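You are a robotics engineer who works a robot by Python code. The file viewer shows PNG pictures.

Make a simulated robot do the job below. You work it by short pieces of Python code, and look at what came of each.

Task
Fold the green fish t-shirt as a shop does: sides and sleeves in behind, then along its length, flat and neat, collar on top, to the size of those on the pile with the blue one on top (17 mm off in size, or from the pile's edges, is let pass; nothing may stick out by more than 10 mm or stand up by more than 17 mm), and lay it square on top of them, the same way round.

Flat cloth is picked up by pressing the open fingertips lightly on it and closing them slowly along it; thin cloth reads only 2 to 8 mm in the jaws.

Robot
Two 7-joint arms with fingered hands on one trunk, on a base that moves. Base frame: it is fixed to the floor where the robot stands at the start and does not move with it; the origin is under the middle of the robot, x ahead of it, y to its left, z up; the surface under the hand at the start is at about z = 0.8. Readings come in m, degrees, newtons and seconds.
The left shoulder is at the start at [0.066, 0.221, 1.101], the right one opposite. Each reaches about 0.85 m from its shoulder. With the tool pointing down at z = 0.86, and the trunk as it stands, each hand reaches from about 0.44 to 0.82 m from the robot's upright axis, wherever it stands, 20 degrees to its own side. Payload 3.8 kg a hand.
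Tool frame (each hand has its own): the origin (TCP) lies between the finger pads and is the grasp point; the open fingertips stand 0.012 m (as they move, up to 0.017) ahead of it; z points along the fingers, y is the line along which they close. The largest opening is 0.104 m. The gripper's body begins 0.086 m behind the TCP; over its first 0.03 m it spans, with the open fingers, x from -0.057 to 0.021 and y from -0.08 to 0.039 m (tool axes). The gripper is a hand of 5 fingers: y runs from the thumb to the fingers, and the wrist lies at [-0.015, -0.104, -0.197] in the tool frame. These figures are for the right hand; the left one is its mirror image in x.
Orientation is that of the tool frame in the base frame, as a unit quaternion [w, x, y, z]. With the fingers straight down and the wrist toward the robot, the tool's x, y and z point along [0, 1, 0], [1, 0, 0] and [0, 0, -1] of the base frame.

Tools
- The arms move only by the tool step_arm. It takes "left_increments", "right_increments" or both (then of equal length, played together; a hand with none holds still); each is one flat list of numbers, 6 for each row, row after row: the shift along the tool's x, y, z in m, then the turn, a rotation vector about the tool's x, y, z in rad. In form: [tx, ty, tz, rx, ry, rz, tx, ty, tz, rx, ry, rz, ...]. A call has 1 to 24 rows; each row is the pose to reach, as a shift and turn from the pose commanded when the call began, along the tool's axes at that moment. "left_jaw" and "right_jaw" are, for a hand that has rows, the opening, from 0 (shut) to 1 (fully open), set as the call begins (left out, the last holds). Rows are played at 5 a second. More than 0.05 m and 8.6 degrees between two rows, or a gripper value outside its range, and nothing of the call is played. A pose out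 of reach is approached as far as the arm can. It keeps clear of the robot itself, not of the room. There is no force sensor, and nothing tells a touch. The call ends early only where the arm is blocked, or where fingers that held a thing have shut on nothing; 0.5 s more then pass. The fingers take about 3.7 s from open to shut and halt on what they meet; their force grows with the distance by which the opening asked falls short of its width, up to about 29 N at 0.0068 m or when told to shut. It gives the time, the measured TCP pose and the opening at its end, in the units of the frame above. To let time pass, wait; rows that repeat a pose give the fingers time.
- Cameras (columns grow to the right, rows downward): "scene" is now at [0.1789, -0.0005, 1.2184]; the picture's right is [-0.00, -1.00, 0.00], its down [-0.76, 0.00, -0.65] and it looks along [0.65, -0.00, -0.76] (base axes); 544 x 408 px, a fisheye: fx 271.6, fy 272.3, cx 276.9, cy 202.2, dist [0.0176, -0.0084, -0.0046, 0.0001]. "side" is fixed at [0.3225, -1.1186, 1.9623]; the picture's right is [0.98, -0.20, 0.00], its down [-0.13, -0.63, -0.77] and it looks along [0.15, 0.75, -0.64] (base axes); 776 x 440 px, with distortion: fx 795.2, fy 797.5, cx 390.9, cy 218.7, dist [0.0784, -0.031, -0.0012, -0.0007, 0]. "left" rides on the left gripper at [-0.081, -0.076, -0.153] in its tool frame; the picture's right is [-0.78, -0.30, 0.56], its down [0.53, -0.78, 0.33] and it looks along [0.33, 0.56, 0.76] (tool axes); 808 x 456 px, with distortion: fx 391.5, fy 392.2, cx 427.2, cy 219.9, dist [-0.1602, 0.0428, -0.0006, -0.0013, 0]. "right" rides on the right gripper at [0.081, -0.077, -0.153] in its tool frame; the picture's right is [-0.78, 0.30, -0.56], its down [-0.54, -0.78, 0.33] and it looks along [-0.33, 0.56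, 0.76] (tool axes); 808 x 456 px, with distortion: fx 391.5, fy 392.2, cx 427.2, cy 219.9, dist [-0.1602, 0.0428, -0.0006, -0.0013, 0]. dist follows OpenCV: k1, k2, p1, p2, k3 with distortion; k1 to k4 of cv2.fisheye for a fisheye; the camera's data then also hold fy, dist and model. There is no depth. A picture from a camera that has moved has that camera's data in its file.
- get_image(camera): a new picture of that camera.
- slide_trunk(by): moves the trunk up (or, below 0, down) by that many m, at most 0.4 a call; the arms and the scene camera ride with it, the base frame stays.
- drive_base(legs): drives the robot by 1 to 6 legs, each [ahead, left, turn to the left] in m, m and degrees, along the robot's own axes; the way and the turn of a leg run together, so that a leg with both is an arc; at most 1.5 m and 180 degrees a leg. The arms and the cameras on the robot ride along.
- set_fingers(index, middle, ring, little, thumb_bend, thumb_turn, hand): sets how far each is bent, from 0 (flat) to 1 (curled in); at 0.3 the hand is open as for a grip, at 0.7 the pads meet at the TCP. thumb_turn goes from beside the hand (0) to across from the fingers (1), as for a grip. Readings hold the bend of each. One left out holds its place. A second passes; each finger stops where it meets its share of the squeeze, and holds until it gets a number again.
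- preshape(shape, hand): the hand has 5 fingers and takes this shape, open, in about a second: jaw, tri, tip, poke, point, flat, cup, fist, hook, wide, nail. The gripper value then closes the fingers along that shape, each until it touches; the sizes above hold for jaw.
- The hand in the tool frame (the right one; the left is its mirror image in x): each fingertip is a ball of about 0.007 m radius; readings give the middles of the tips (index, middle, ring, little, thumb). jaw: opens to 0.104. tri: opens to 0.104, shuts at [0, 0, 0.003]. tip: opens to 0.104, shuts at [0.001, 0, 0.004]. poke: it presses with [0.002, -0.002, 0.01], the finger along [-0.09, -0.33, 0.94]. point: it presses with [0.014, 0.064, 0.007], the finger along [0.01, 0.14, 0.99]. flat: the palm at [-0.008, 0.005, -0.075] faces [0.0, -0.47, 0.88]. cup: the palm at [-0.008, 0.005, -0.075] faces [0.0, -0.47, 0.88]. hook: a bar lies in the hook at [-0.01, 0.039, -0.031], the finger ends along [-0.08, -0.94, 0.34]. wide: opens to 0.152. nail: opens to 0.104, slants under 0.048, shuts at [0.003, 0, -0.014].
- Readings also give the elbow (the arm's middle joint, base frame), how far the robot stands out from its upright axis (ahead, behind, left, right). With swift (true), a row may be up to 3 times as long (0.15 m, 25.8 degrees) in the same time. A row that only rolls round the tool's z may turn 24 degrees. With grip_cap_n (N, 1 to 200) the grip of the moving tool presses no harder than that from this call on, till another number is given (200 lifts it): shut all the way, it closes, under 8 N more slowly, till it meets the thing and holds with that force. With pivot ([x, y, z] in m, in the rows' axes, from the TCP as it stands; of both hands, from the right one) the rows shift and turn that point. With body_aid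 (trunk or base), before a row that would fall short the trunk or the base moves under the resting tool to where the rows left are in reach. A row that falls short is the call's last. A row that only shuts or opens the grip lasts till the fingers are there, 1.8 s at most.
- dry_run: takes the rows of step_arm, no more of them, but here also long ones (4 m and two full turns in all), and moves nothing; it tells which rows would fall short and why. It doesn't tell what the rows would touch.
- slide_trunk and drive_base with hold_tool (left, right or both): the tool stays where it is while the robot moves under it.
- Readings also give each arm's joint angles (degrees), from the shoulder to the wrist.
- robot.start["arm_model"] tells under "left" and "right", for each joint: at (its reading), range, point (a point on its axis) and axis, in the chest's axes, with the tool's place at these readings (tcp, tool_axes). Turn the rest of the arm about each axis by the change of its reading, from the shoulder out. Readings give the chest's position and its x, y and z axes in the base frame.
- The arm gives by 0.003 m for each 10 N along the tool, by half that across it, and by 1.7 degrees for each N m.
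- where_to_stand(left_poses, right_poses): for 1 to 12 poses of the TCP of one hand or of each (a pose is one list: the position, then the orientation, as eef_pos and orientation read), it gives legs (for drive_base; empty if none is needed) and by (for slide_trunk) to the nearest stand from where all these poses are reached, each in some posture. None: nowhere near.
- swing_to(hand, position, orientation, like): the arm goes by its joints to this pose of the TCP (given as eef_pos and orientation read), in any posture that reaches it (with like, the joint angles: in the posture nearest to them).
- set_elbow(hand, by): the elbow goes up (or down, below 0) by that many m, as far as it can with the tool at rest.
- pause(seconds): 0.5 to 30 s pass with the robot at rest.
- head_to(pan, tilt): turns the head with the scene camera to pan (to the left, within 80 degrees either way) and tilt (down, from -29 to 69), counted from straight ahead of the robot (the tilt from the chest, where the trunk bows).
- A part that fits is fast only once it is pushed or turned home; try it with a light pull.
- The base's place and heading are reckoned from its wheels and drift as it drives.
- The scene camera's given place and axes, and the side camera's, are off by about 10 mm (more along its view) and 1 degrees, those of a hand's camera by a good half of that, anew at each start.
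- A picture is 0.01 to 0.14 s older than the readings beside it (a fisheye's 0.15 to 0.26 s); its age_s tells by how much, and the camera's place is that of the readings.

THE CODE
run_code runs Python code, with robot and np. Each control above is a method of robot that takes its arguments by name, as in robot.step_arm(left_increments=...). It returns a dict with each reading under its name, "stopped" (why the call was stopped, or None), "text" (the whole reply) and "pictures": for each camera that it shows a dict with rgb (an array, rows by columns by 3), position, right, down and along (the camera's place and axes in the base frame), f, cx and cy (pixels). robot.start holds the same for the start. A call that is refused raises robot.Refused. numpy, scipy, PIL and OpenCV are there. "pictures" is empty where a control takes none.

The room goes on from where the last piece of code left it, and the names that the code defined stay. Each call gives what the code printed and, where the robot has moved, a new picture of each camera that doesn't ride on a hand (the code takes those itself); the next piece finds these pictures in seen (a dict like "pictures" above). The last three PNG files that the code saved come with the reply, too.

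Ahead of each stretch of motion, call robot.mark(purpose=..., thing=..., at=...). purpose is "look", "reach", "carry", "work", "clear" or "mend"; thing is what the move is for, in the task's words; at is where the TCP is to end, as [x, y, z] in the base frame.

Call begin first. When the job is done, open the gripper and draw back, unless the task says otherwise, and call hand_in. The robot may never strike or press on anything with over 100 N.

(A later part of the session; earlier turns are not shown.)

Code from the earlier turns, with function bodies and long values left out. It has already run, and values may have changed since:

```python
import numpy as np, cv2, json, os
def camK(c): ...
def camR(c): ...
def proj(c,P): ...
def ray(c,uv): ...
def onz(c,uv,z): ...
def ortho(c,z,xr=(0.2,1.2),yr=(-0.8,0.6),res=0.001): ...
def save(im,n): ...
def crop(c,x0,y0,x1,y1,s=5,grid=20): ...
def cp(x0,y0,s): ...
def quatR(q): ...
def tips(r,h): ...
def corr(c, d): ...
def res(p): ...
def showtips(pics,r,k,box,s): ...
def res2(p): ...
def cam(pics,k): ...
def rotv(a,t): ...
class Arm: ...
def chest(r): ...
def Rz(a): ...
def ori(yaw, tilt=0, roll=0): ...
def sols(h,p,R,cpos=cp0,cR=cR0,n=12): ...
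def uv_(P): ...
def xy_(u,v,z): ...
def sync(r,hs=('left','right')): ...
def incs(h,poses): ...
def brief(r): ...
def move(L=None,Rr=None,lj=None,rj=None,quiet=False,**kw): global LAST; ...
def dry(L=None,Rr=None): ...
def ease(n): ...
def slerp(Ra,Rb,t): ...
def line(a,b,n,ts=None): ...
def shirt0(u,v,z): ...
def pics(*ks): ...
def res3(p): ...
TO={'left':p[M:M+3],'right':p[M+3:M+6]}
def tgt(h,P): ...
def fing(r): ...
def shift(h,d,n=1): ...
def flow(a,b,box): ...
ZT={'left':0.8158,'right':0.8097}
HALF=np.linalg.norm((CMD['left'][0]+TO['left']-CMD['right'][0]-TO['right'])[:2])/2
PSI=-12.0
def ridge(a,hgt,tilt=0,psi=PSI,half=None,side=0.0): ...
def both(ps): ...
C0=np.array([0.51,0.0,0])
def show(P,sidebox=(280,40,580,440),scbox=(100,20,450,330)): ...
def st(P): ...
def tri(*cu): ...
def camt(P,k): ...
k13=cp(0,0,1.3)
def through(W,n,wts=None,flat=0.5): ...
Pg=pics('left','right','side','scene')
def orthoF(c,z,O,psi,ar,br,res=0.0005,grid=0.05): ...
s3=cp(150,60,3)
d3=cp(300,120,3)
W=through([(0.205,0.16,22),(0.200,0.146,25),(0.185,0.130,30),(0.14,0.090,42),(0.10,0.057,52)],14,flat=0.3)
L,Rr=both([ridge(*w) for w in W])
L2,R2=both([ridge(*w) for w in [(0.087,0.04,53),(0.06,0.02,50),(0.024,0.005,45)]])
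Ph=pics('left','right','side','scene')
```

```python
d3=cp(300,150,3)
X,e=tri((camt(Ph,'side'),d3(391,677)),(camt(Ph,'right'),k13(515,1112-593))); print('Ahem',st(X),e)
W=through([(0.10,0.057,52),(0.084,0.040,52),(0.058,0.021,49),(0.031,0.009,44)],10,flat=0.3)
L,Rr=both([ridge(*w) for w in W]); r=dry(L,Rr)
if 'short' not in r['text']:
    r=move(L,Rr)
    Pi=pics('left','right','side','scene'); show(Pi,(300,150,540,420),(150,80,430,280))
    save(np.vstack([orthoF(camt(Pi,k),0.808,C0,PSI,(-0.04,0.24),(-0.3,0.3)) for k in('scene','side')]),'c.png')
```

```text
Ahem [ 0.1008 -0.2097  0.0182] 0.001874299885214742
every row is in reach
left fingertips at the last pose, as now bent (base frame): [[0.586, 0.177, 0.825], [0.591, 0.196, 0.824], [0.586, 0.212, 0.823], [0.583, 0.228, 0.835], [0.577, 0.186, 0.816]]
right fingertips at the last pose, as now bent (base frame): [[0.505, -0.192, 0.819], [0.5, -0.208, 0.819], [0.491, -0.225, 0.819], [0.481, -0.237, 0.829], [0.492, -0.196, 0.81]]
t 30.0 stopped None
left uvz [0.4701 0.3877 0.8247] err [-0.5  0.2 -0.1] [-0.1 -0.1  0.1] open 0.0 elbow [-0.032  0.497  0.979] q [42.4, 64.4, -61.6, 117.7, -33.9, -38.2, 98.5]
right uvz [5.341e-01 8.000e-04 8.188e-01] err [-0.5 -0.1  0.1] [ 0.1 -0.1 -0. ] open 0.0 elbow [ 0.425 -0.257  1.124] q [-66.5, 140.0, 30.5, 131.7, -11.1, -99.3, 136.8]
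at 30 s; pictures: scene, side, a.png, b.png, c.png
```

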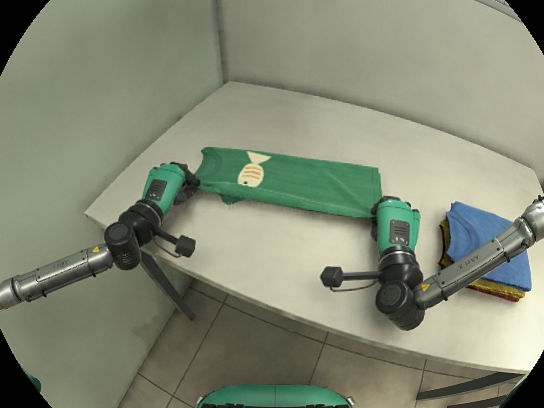

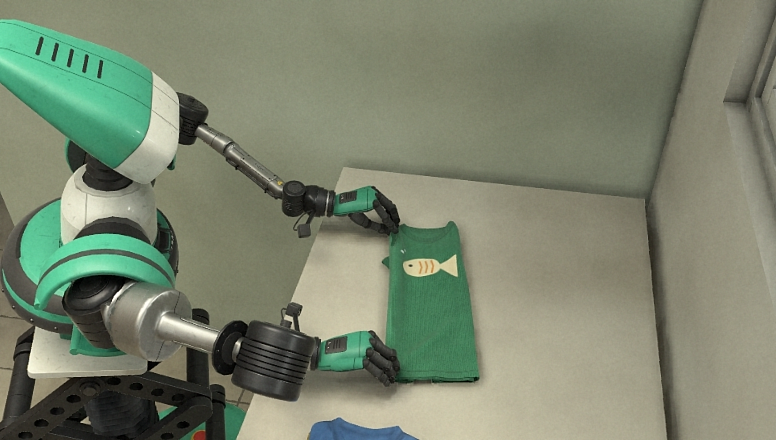

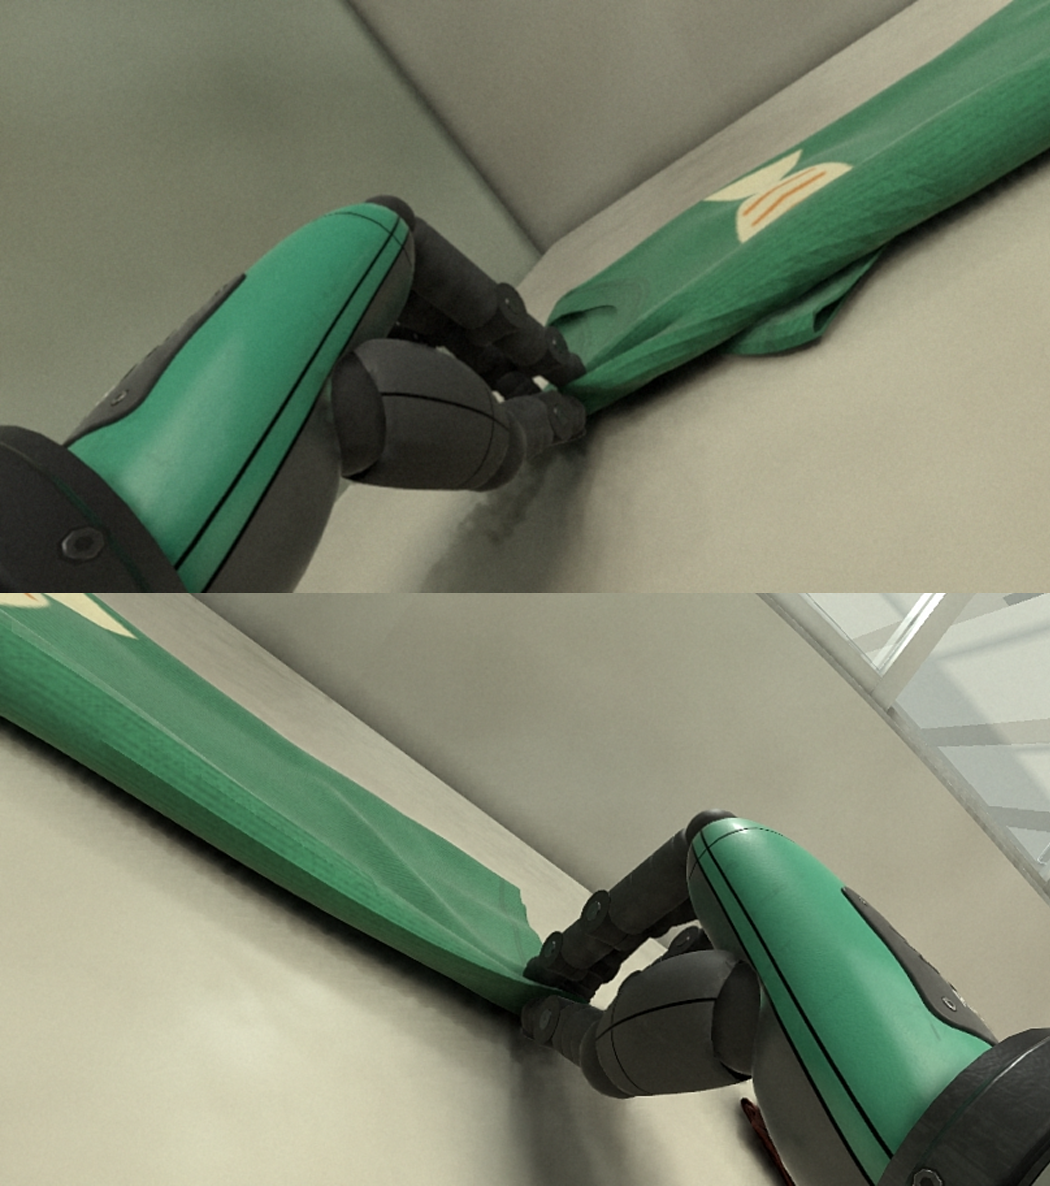

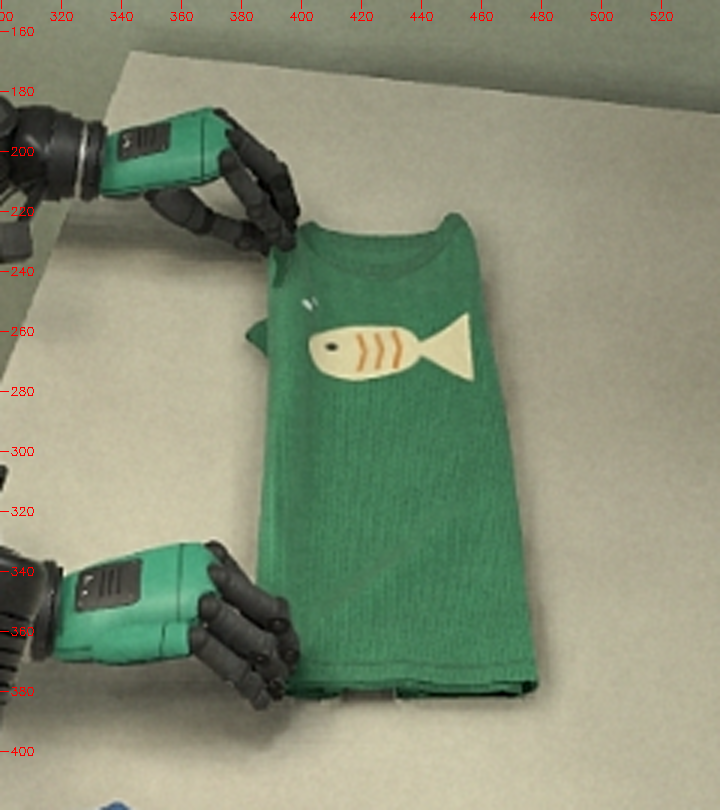

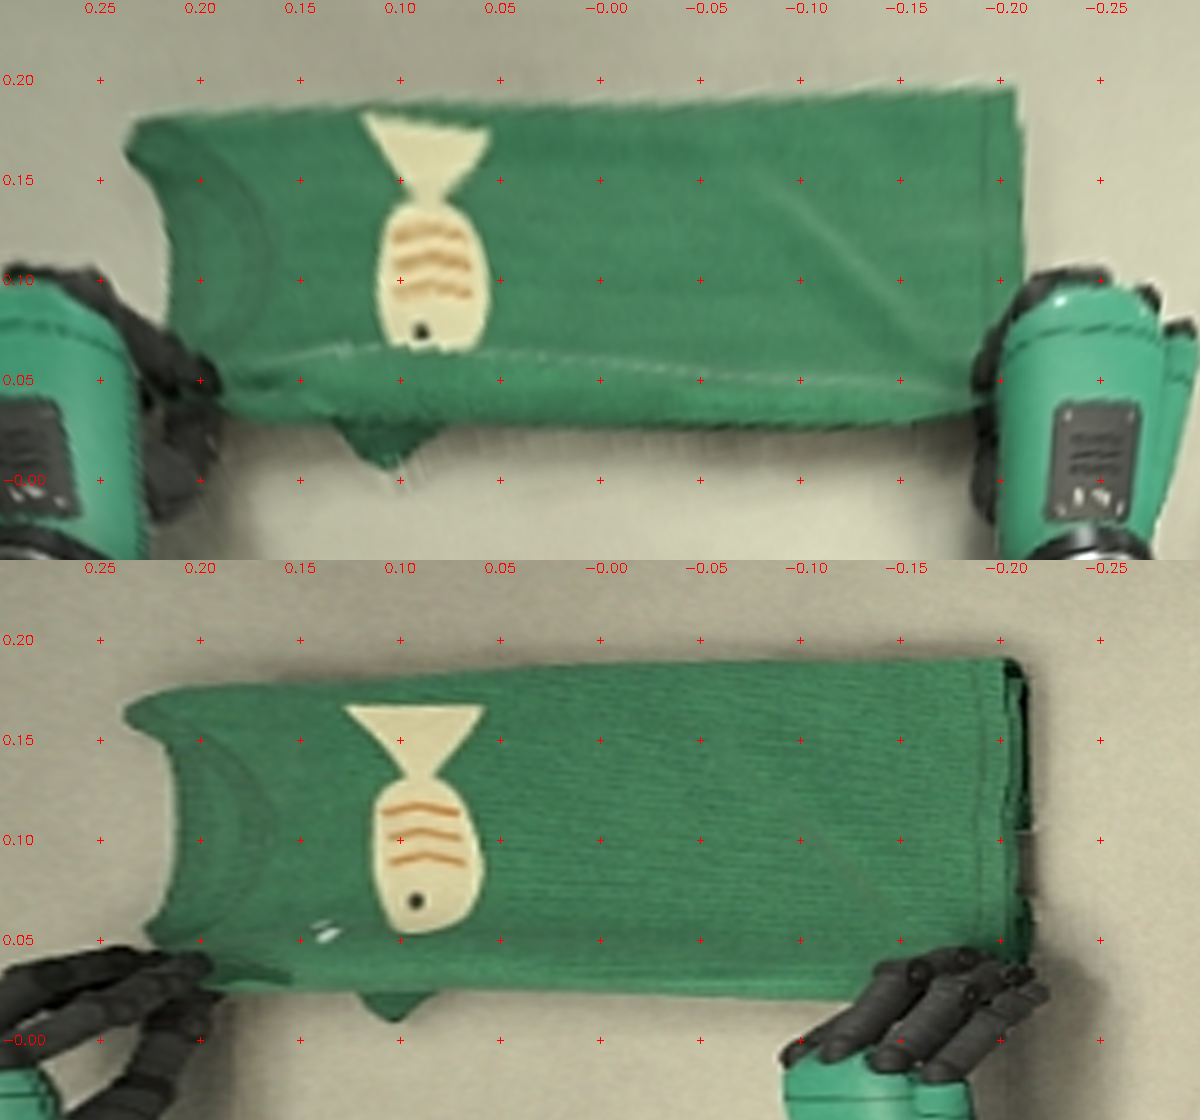

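```python
W=through([(0.031,0.009,44),(0.055,0.040,46),(0.105,0.090,42),(0.165,0.145,32),(0.20,0.162,27),(0.232,0.160,25)],18,flat=0.3)
L,Rr=both([ridge(*w) for w in W]); r=dry(L,Rr)
if 'short' not in r['text']:
    robot.mark(purpose='mend',thing='green fish t-shirt, far fold too narrow at the collar',at=[float(x) for x in Rr[-1][0]])
    r=move(L,Rr)
    Pj=pics('left','right','side','scene'); show(Pj,(300,120,600,440),(150,60,430,280))
    save(np.vstack([orthoF(camt(Pj,k),0.803,C0,PSI,(-0.02,0.28),(-0.3,0.3)) for k in('scene','side')]),'b.png')
```

```text
every row is in reach
left fingertips at the last pose, as now bent (base frame): [[0.783, 0.135, 0.973], [0.787, 0.155, 0.972], [0.783, 0.17, 0.974], [0.783, 0.185, 0.987], [0.771, 0.145, 0.968]]
right fingertips at the last pose, as now bent (base frame): [[0.701, -0.234, 0.968], [0.696, -0.249, 0.968], [0.687, -0.267, 0.97], [0.681, -0.28, 0.982], [0.685, -0.237, 0.963]]
t 34.2 stopped None
left uvz [0.6683 0.4219 0.976 ] err [-0.4 -0.   0.2] [-0.1 -0.  -0.1] open 0.0 elbow [0.166 0.454 1.072] q [93.1, 33.7, -74.8, 70.4, 48.8, -42.0, 35.6]
right uvz [0.7325 0.0355 0.97  ] err [0.  0.1 0.3] [ 0.1 -0.1 -0. ] open 0.0 elbow [ 0.398 -0.277  1.211] q [-45.0, 136.9, 46.4, 98.7, 41.8, -49.4, 94.6]
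at 35 s; pictures: scene, side, a.png, c.png, b.png
```

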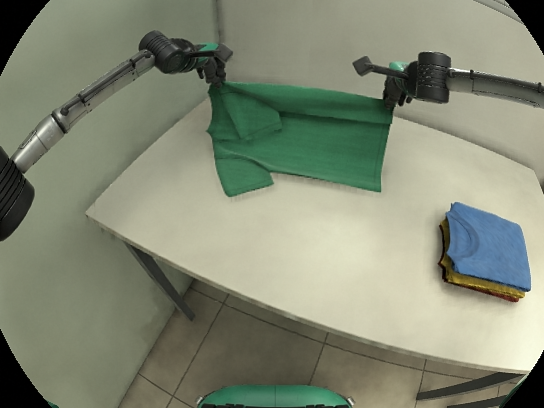

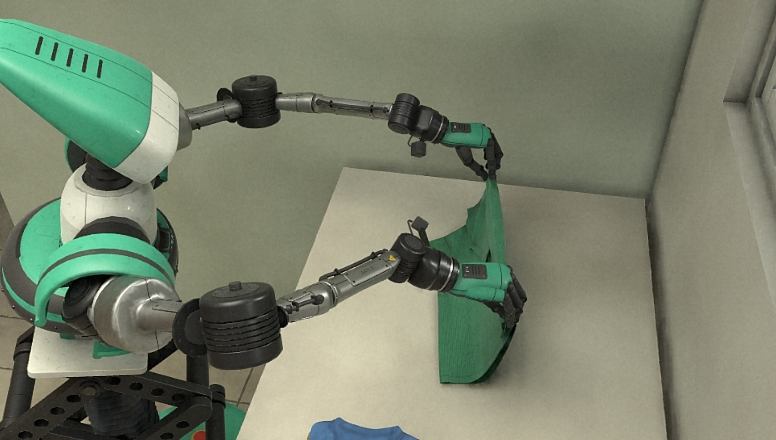

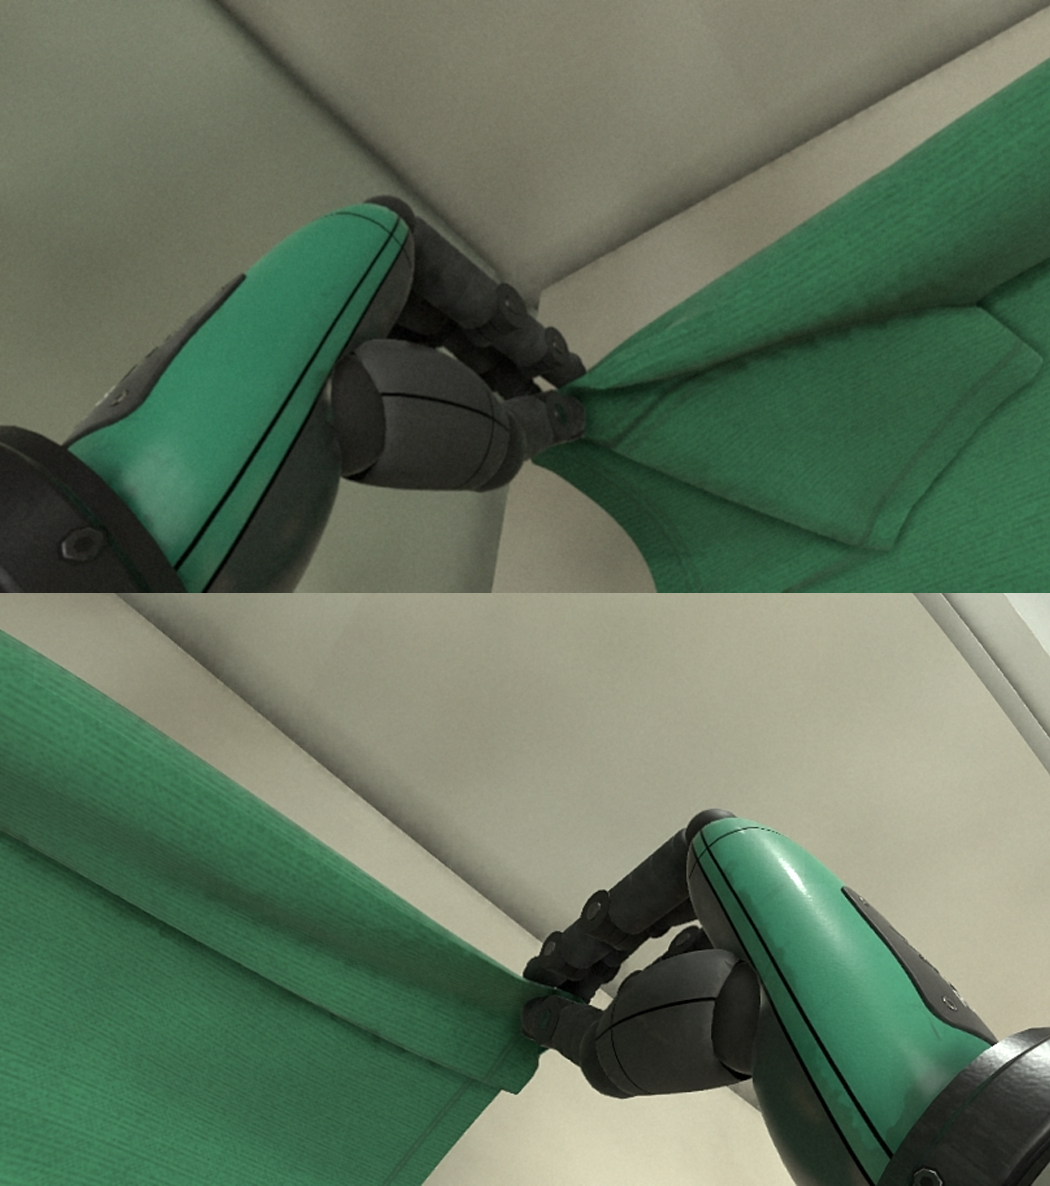

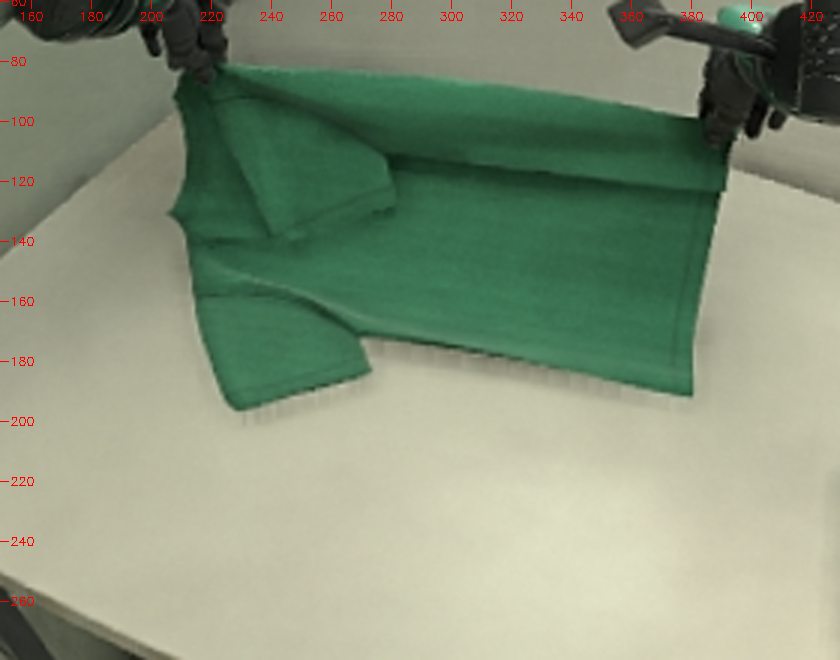

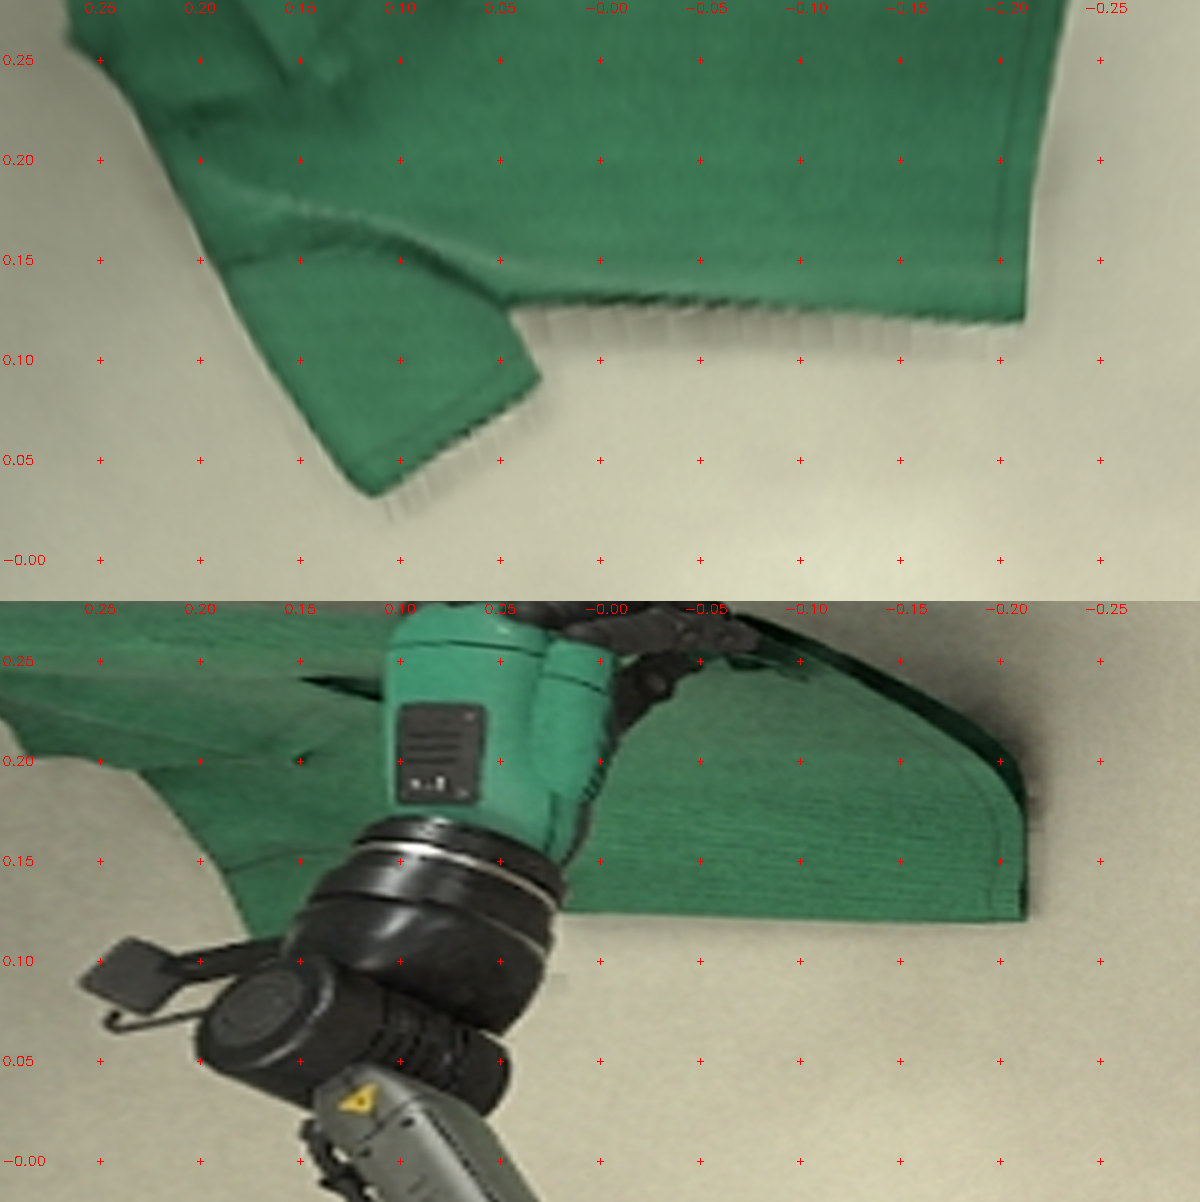

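```python
def ridge2(aL,aR,hgt,tilt):
    psi=PSI-np.degrees(np.arctan2(aL-aR,2*HALF)); 
    e1_=Rz(PSI)@[1,0,0]; e2_=Rz(PSI)@[0,1,0]; hf=np.sqrt(HALF**2-((aL-aR)/2)**2); out=[]
    for h,sg,a in(('left',1,aL),('right',-1,aR)):
        p=C0+a*e1_+sg*hf*e2_-TO[h]; p[2]=ZT[h]+hgt; out.append((p,ori(psi,tilt)))
    return out
W=through([(0.232,0.232,0.160,25),(0.207,0.207,0.141,31),(0.172,0.172,0.120,39),(0.125,0.127,0.110,47),(0.092,0.098,0.086,52)],15,wts=3,flat=0.3)
L,Rr=both([ridge2(*w) for w in W]); L2,R2=both([ridge2(*w) for w in [(0.05,0.06,0.04,53),(0.022,0.022,0.009,42)]]); r=dry(L+L2,Rr+R2)
robot.mark(purpose='work',thing='green fish t-shirt, fold both sides and sleeves in behind',at=[float(x) for x in R2[-1][0]])
r=move(L,Rr)
Pk=pics('left','right','side','scene'); show(Pk,(300,120,600,440),(150,60,430,280))
save(np.vstack([orthoF(camt(Pk,k),0.803,C0,PSI,(-0.02,0.28),(-0.3,0.3)) for k in('scene','side')]),'c.png')
```

```text
every row is in reach
left fingertips at the last pose, as now bent (base frame): [[0.577, 0.179, 0.824], [0.581, 0.198, 0.823], [0.577, 0.214, 0.823], [0.574, 0.23, 0.835], [0.568, 0.188, 0.816]]
right fingertips at the last pose, as now bent (base frame): [[0.496, -0.19, 0.819], [0.491, -0.206, 0.819], [0.482, -0.223, 0.819], [0.472, -0.236, 0.829], [0.482, -0.194, 0.81]]
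t 38.0 stopped None
left uvz [0.5306 0.3982 0.9021] err [-0.2  0.2  0.3] [ 0.   0.4 -0.2] open 0.0 elbow [0.005 0.49  0.969] q [48.5, 57.1, -56.1, 112.3, -29.3, -36.1, 91.6]
right uvz [0.6004 0.0127 0.8953] err [ 0.   0.2 -0.4] [ 0.1 -0.   0. ] open 0.0 elbow [ 0.411 -0.288  1.153] q [-58.4, 133.8, 34.2, 128.1, -13.4, -90.5, 130.4]
at 38 s; pictures: scene, side, a.png, b.png, c.png
```

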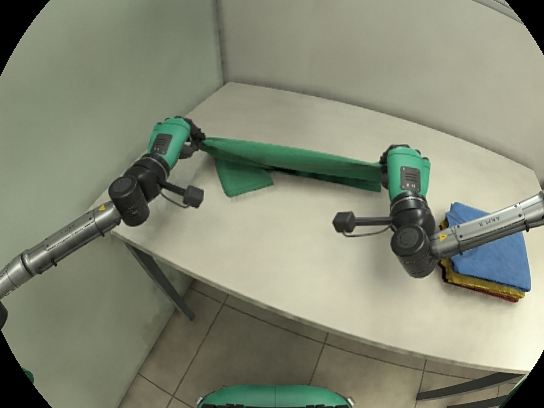

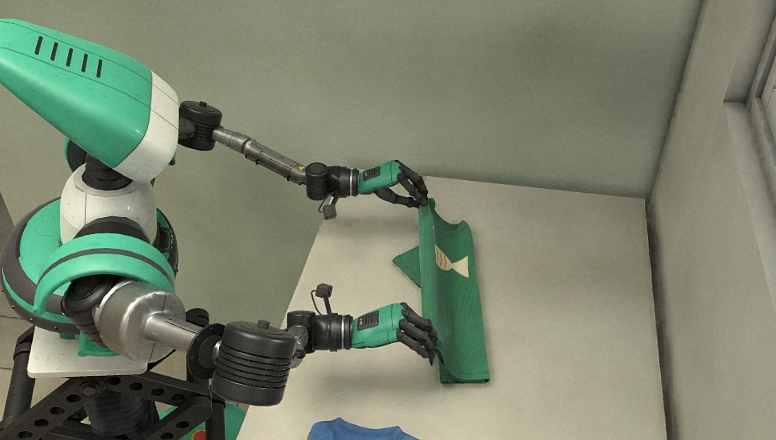

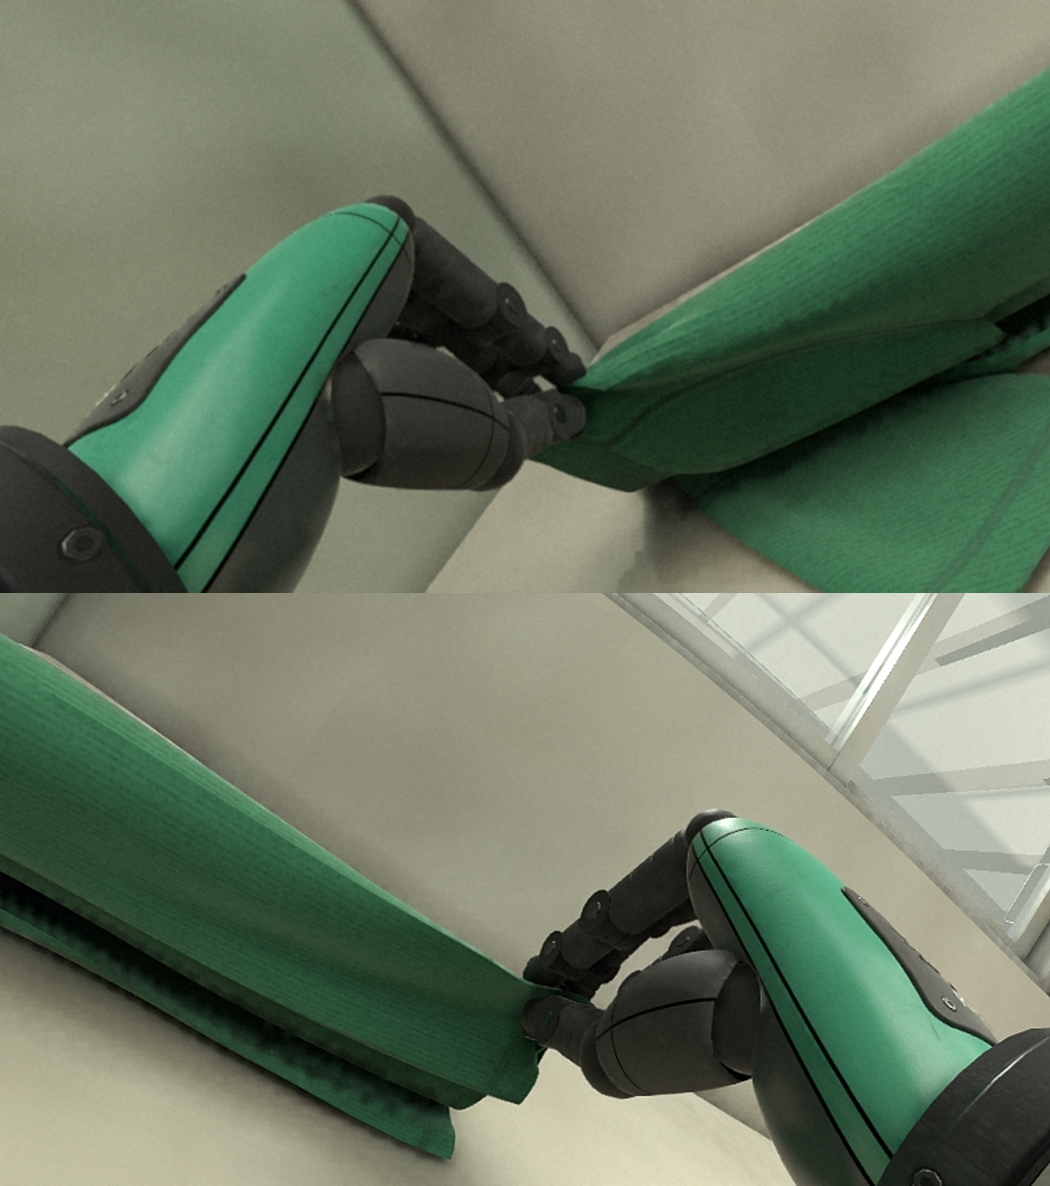

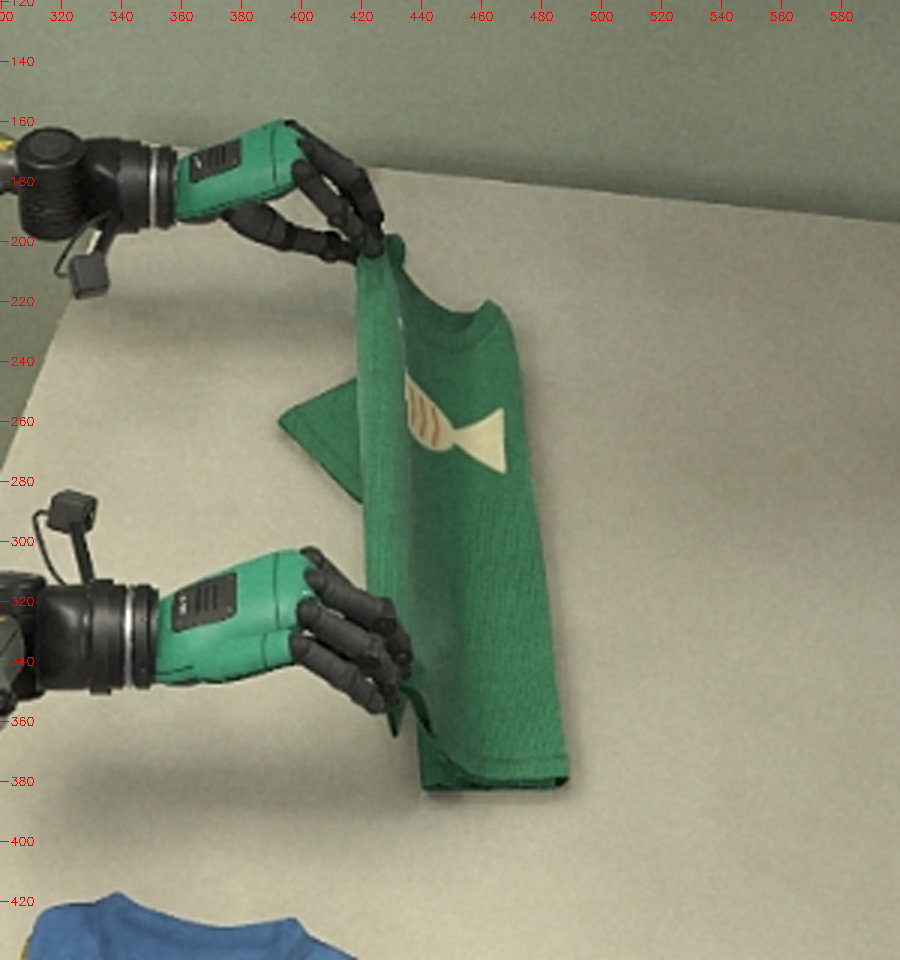

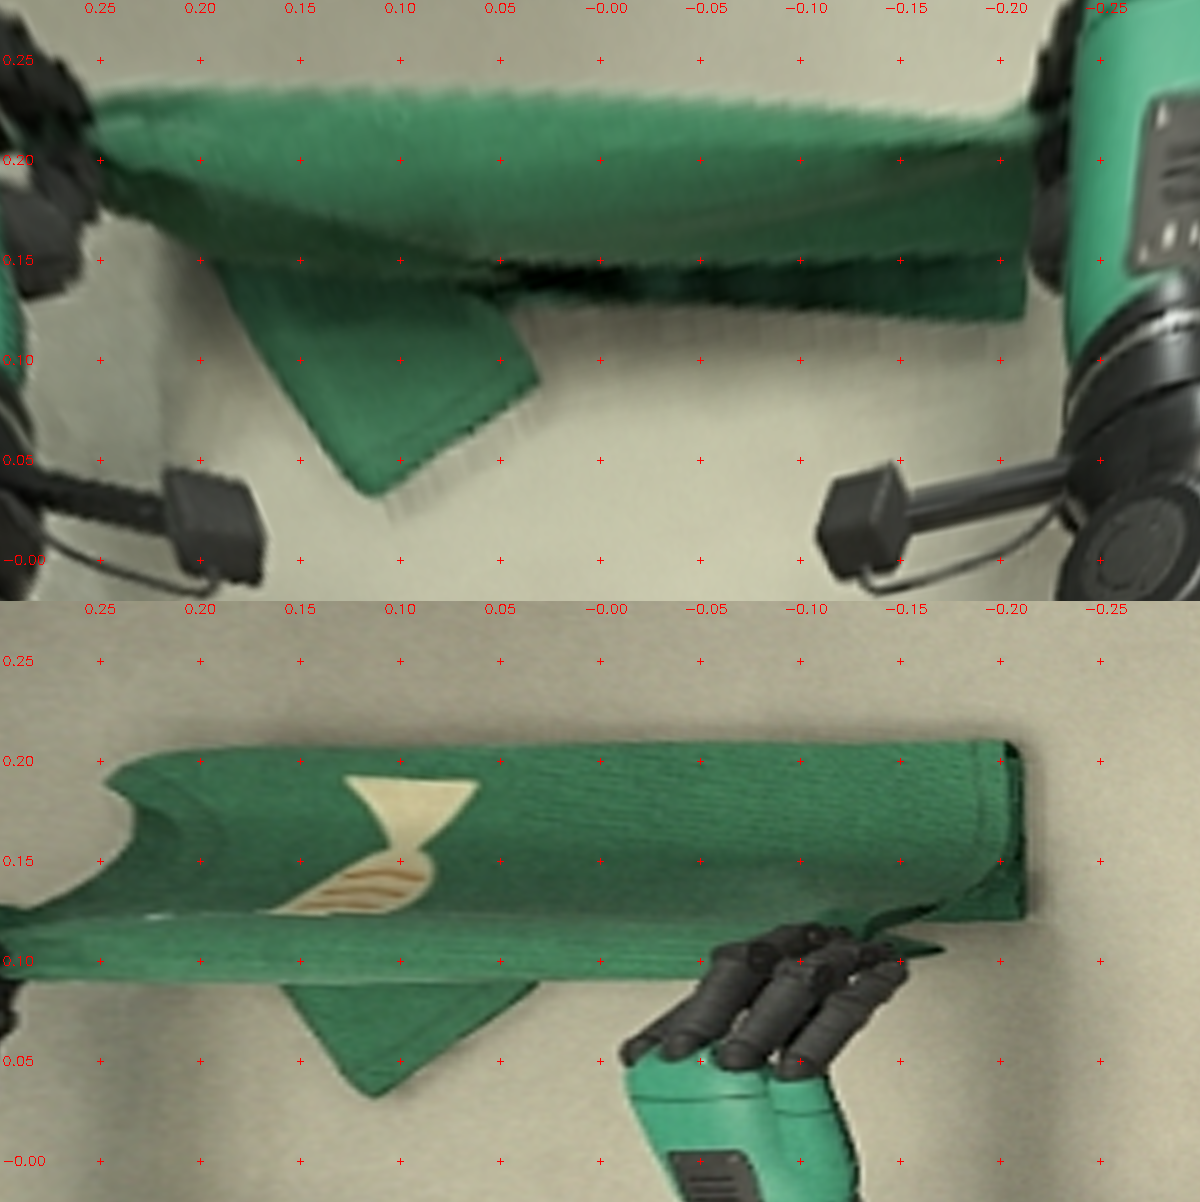

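```python
W=through([(0.092,0.098,0.086,52),(0.063,0.067,0.090,50)],6,wts=3,flat=0.3)
L,Rr=both([ridge2(*w) for w in W])
r=move(L,Rr)
Pl=pics('left','right','side','scene'); show(Pl,(300,120,600,440),(150,60,430,280))
save(np.vstack([orthoF(camt(Pl,k),0.803,C0,PSI,(-0.02,0.28),(-0.3,0.3)) for k in('scene','side')]),'c.png')
```

```text
t 39.8 stopped None
left uvz [0.5017 0.3934 0.906 ] err [-0.4  0.4  0.2] [-0.   0.1  0.1] open 0.0 elbow [-0.016  0.499  0.984] q [46.7, 62.5, -55.5, 119.0, -25.8, -38.5, 90.7]
right uvz [0.5697 0.0075 0.9   ] err [-0.2  0.3  0.3] [-0.3 -0.2 -0.2] open 0.0 elbow [ 0.407 -0.296  1.155] q [-57.3, 132.2, 34.2, 134.4, -12.0, -94.1, 128.0]
at 41 s; pictures: scene, side, a.png, b.png, c.png
```

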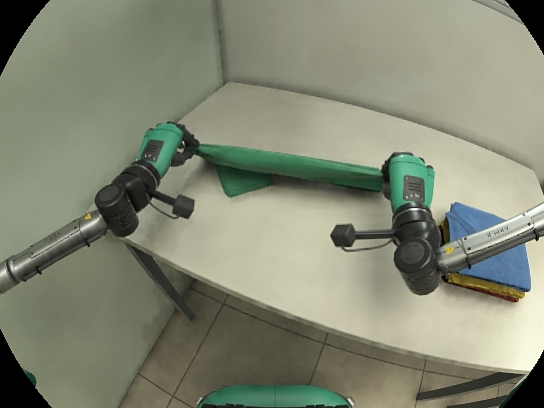

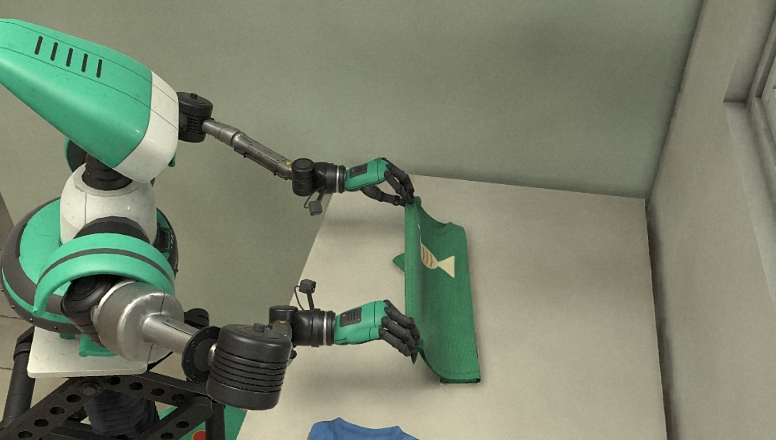

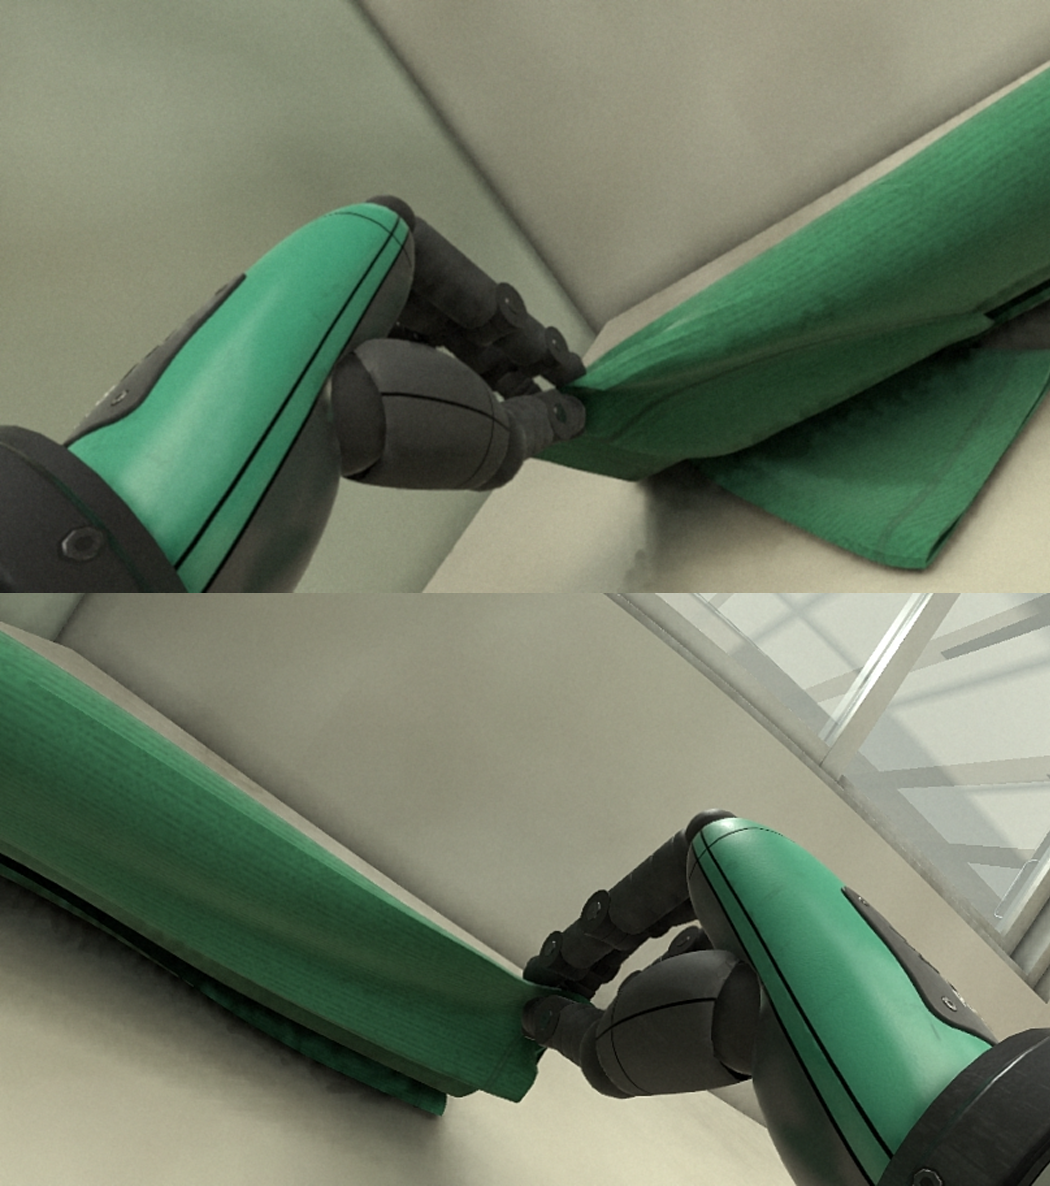

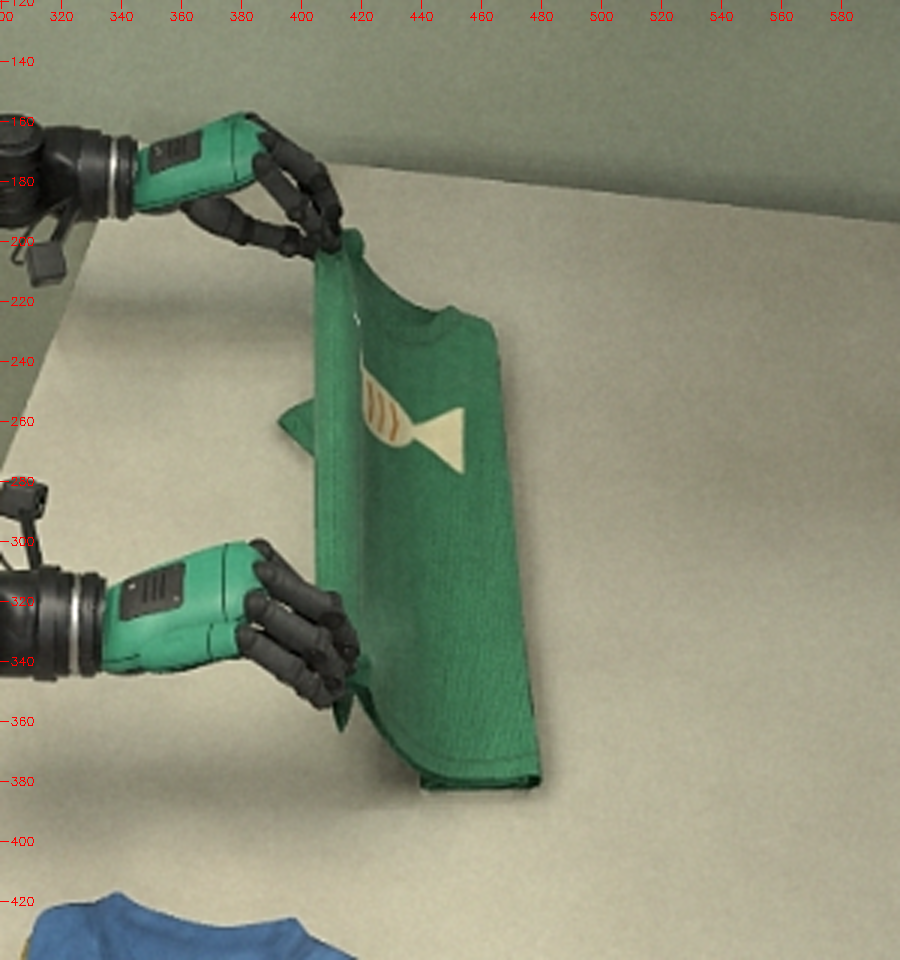

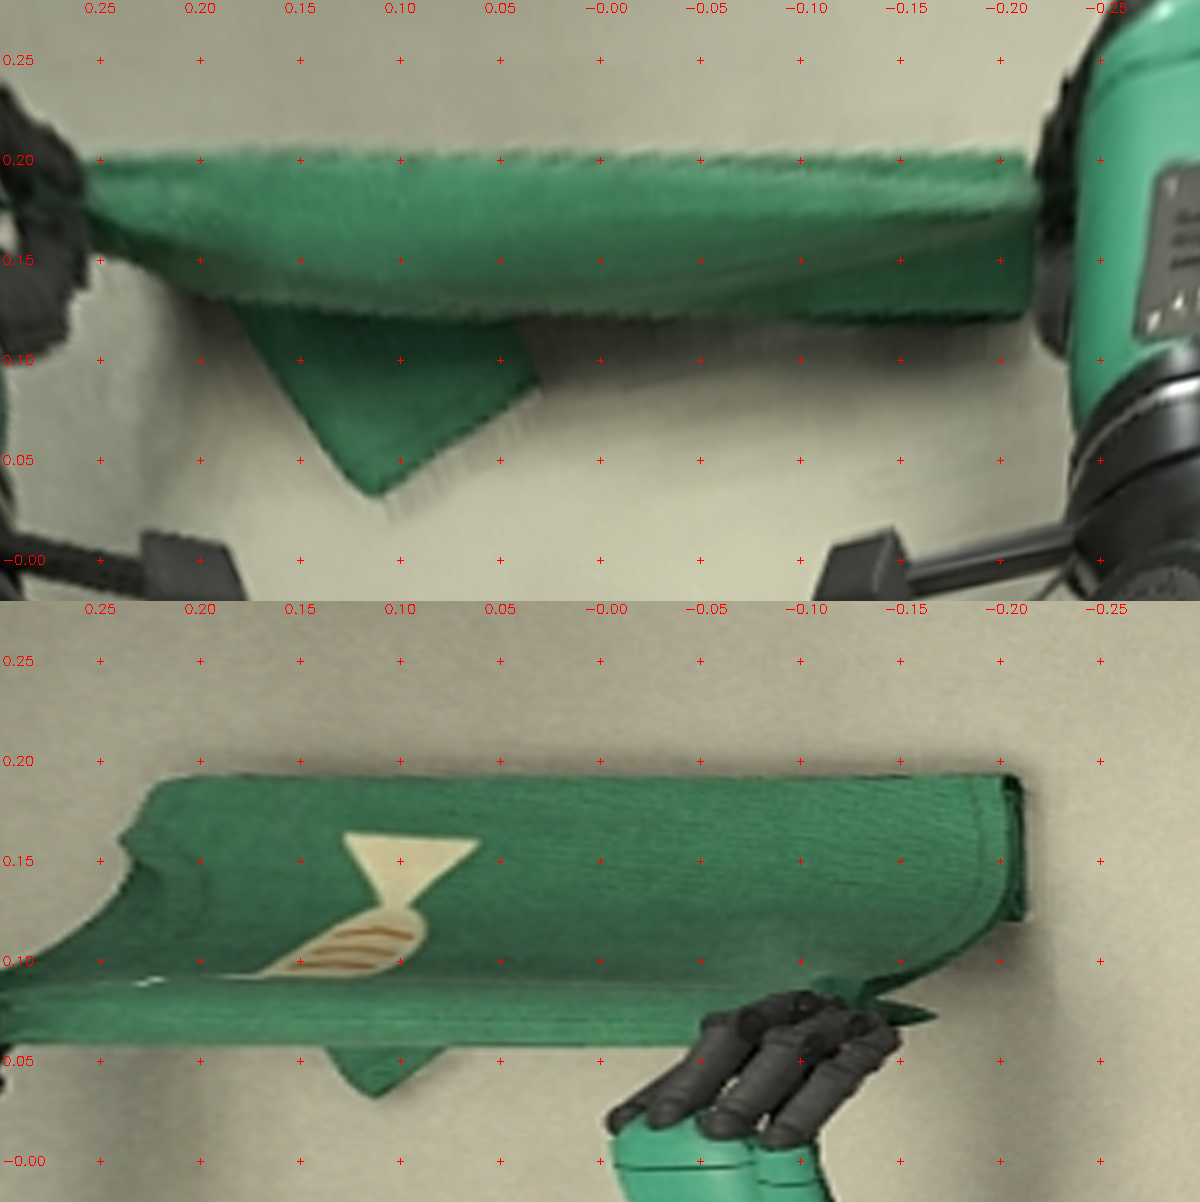

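```python
W=through([(0.063,0.067,0.090,50),(0.060,0.068,0.062,54),(0.054,0.065,0.040,54),(0.040,0.047,0.021,49),(0.024,0.024,0.008,43)],12,wts=3,flat=0.3)
L,Rr=both([ridge2(*w) for w in W]); r=dry(L,Rr)
if 'short' not in r['text']:
    r=move(L,Rr)
    Pm=pics('left','right','side','scene'); show(Pm,(300,150,540,420),(150,80,430,280))
    save(np.vstack([orthoF(camt(Pm,k),0.808,C0,PSI,(-0.04,0.24),(-0.3,0.3)) for k in('scene','side')]),'c.png')
```

```text
every row is in reach
left fingertips at the last pose, as now bent (base frame): [[0.579, 0.179, 0.824], [0.584, 0.198, 0.823], [0.579, 0.213, 0.822], [0.576, 0.229, 0.834], [0.57, 0.188, 0.815]]
right fingertips at the last pose, as now bent (base frame): [[0.498, -0.191, 0.818], [0.493, -0.206, 0.818], [0.484, -0.224, 0.818], [0.474, -0.236, 0.828], [0.485, -0.194, 0.809]]
t 43.4 stopped None
left uvz [0.4628 0.3866 0.824 ] err [-0.8  0.5  0.2] [ 0.1 -0.1  0.1] open 0.0 elbow [-0.039  0.495  0.978] q [38.8, 64.7, -58.1, 118.9, -32.0, -37.8, 95.7]
right uvz [5.278e-01 2.000e-04 8.181e-01] err [0.3 0.2 0.4] [ 0.  -0.1  0.2] open 0.0 elbow [ 0.425 -0.259  1.126] q [-66.7, 139.8, 30.5, 132.5, -10.8, -99.3, 136.6]
at 44 s; pictures: scene, side, a.png, b.png, c.png
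```

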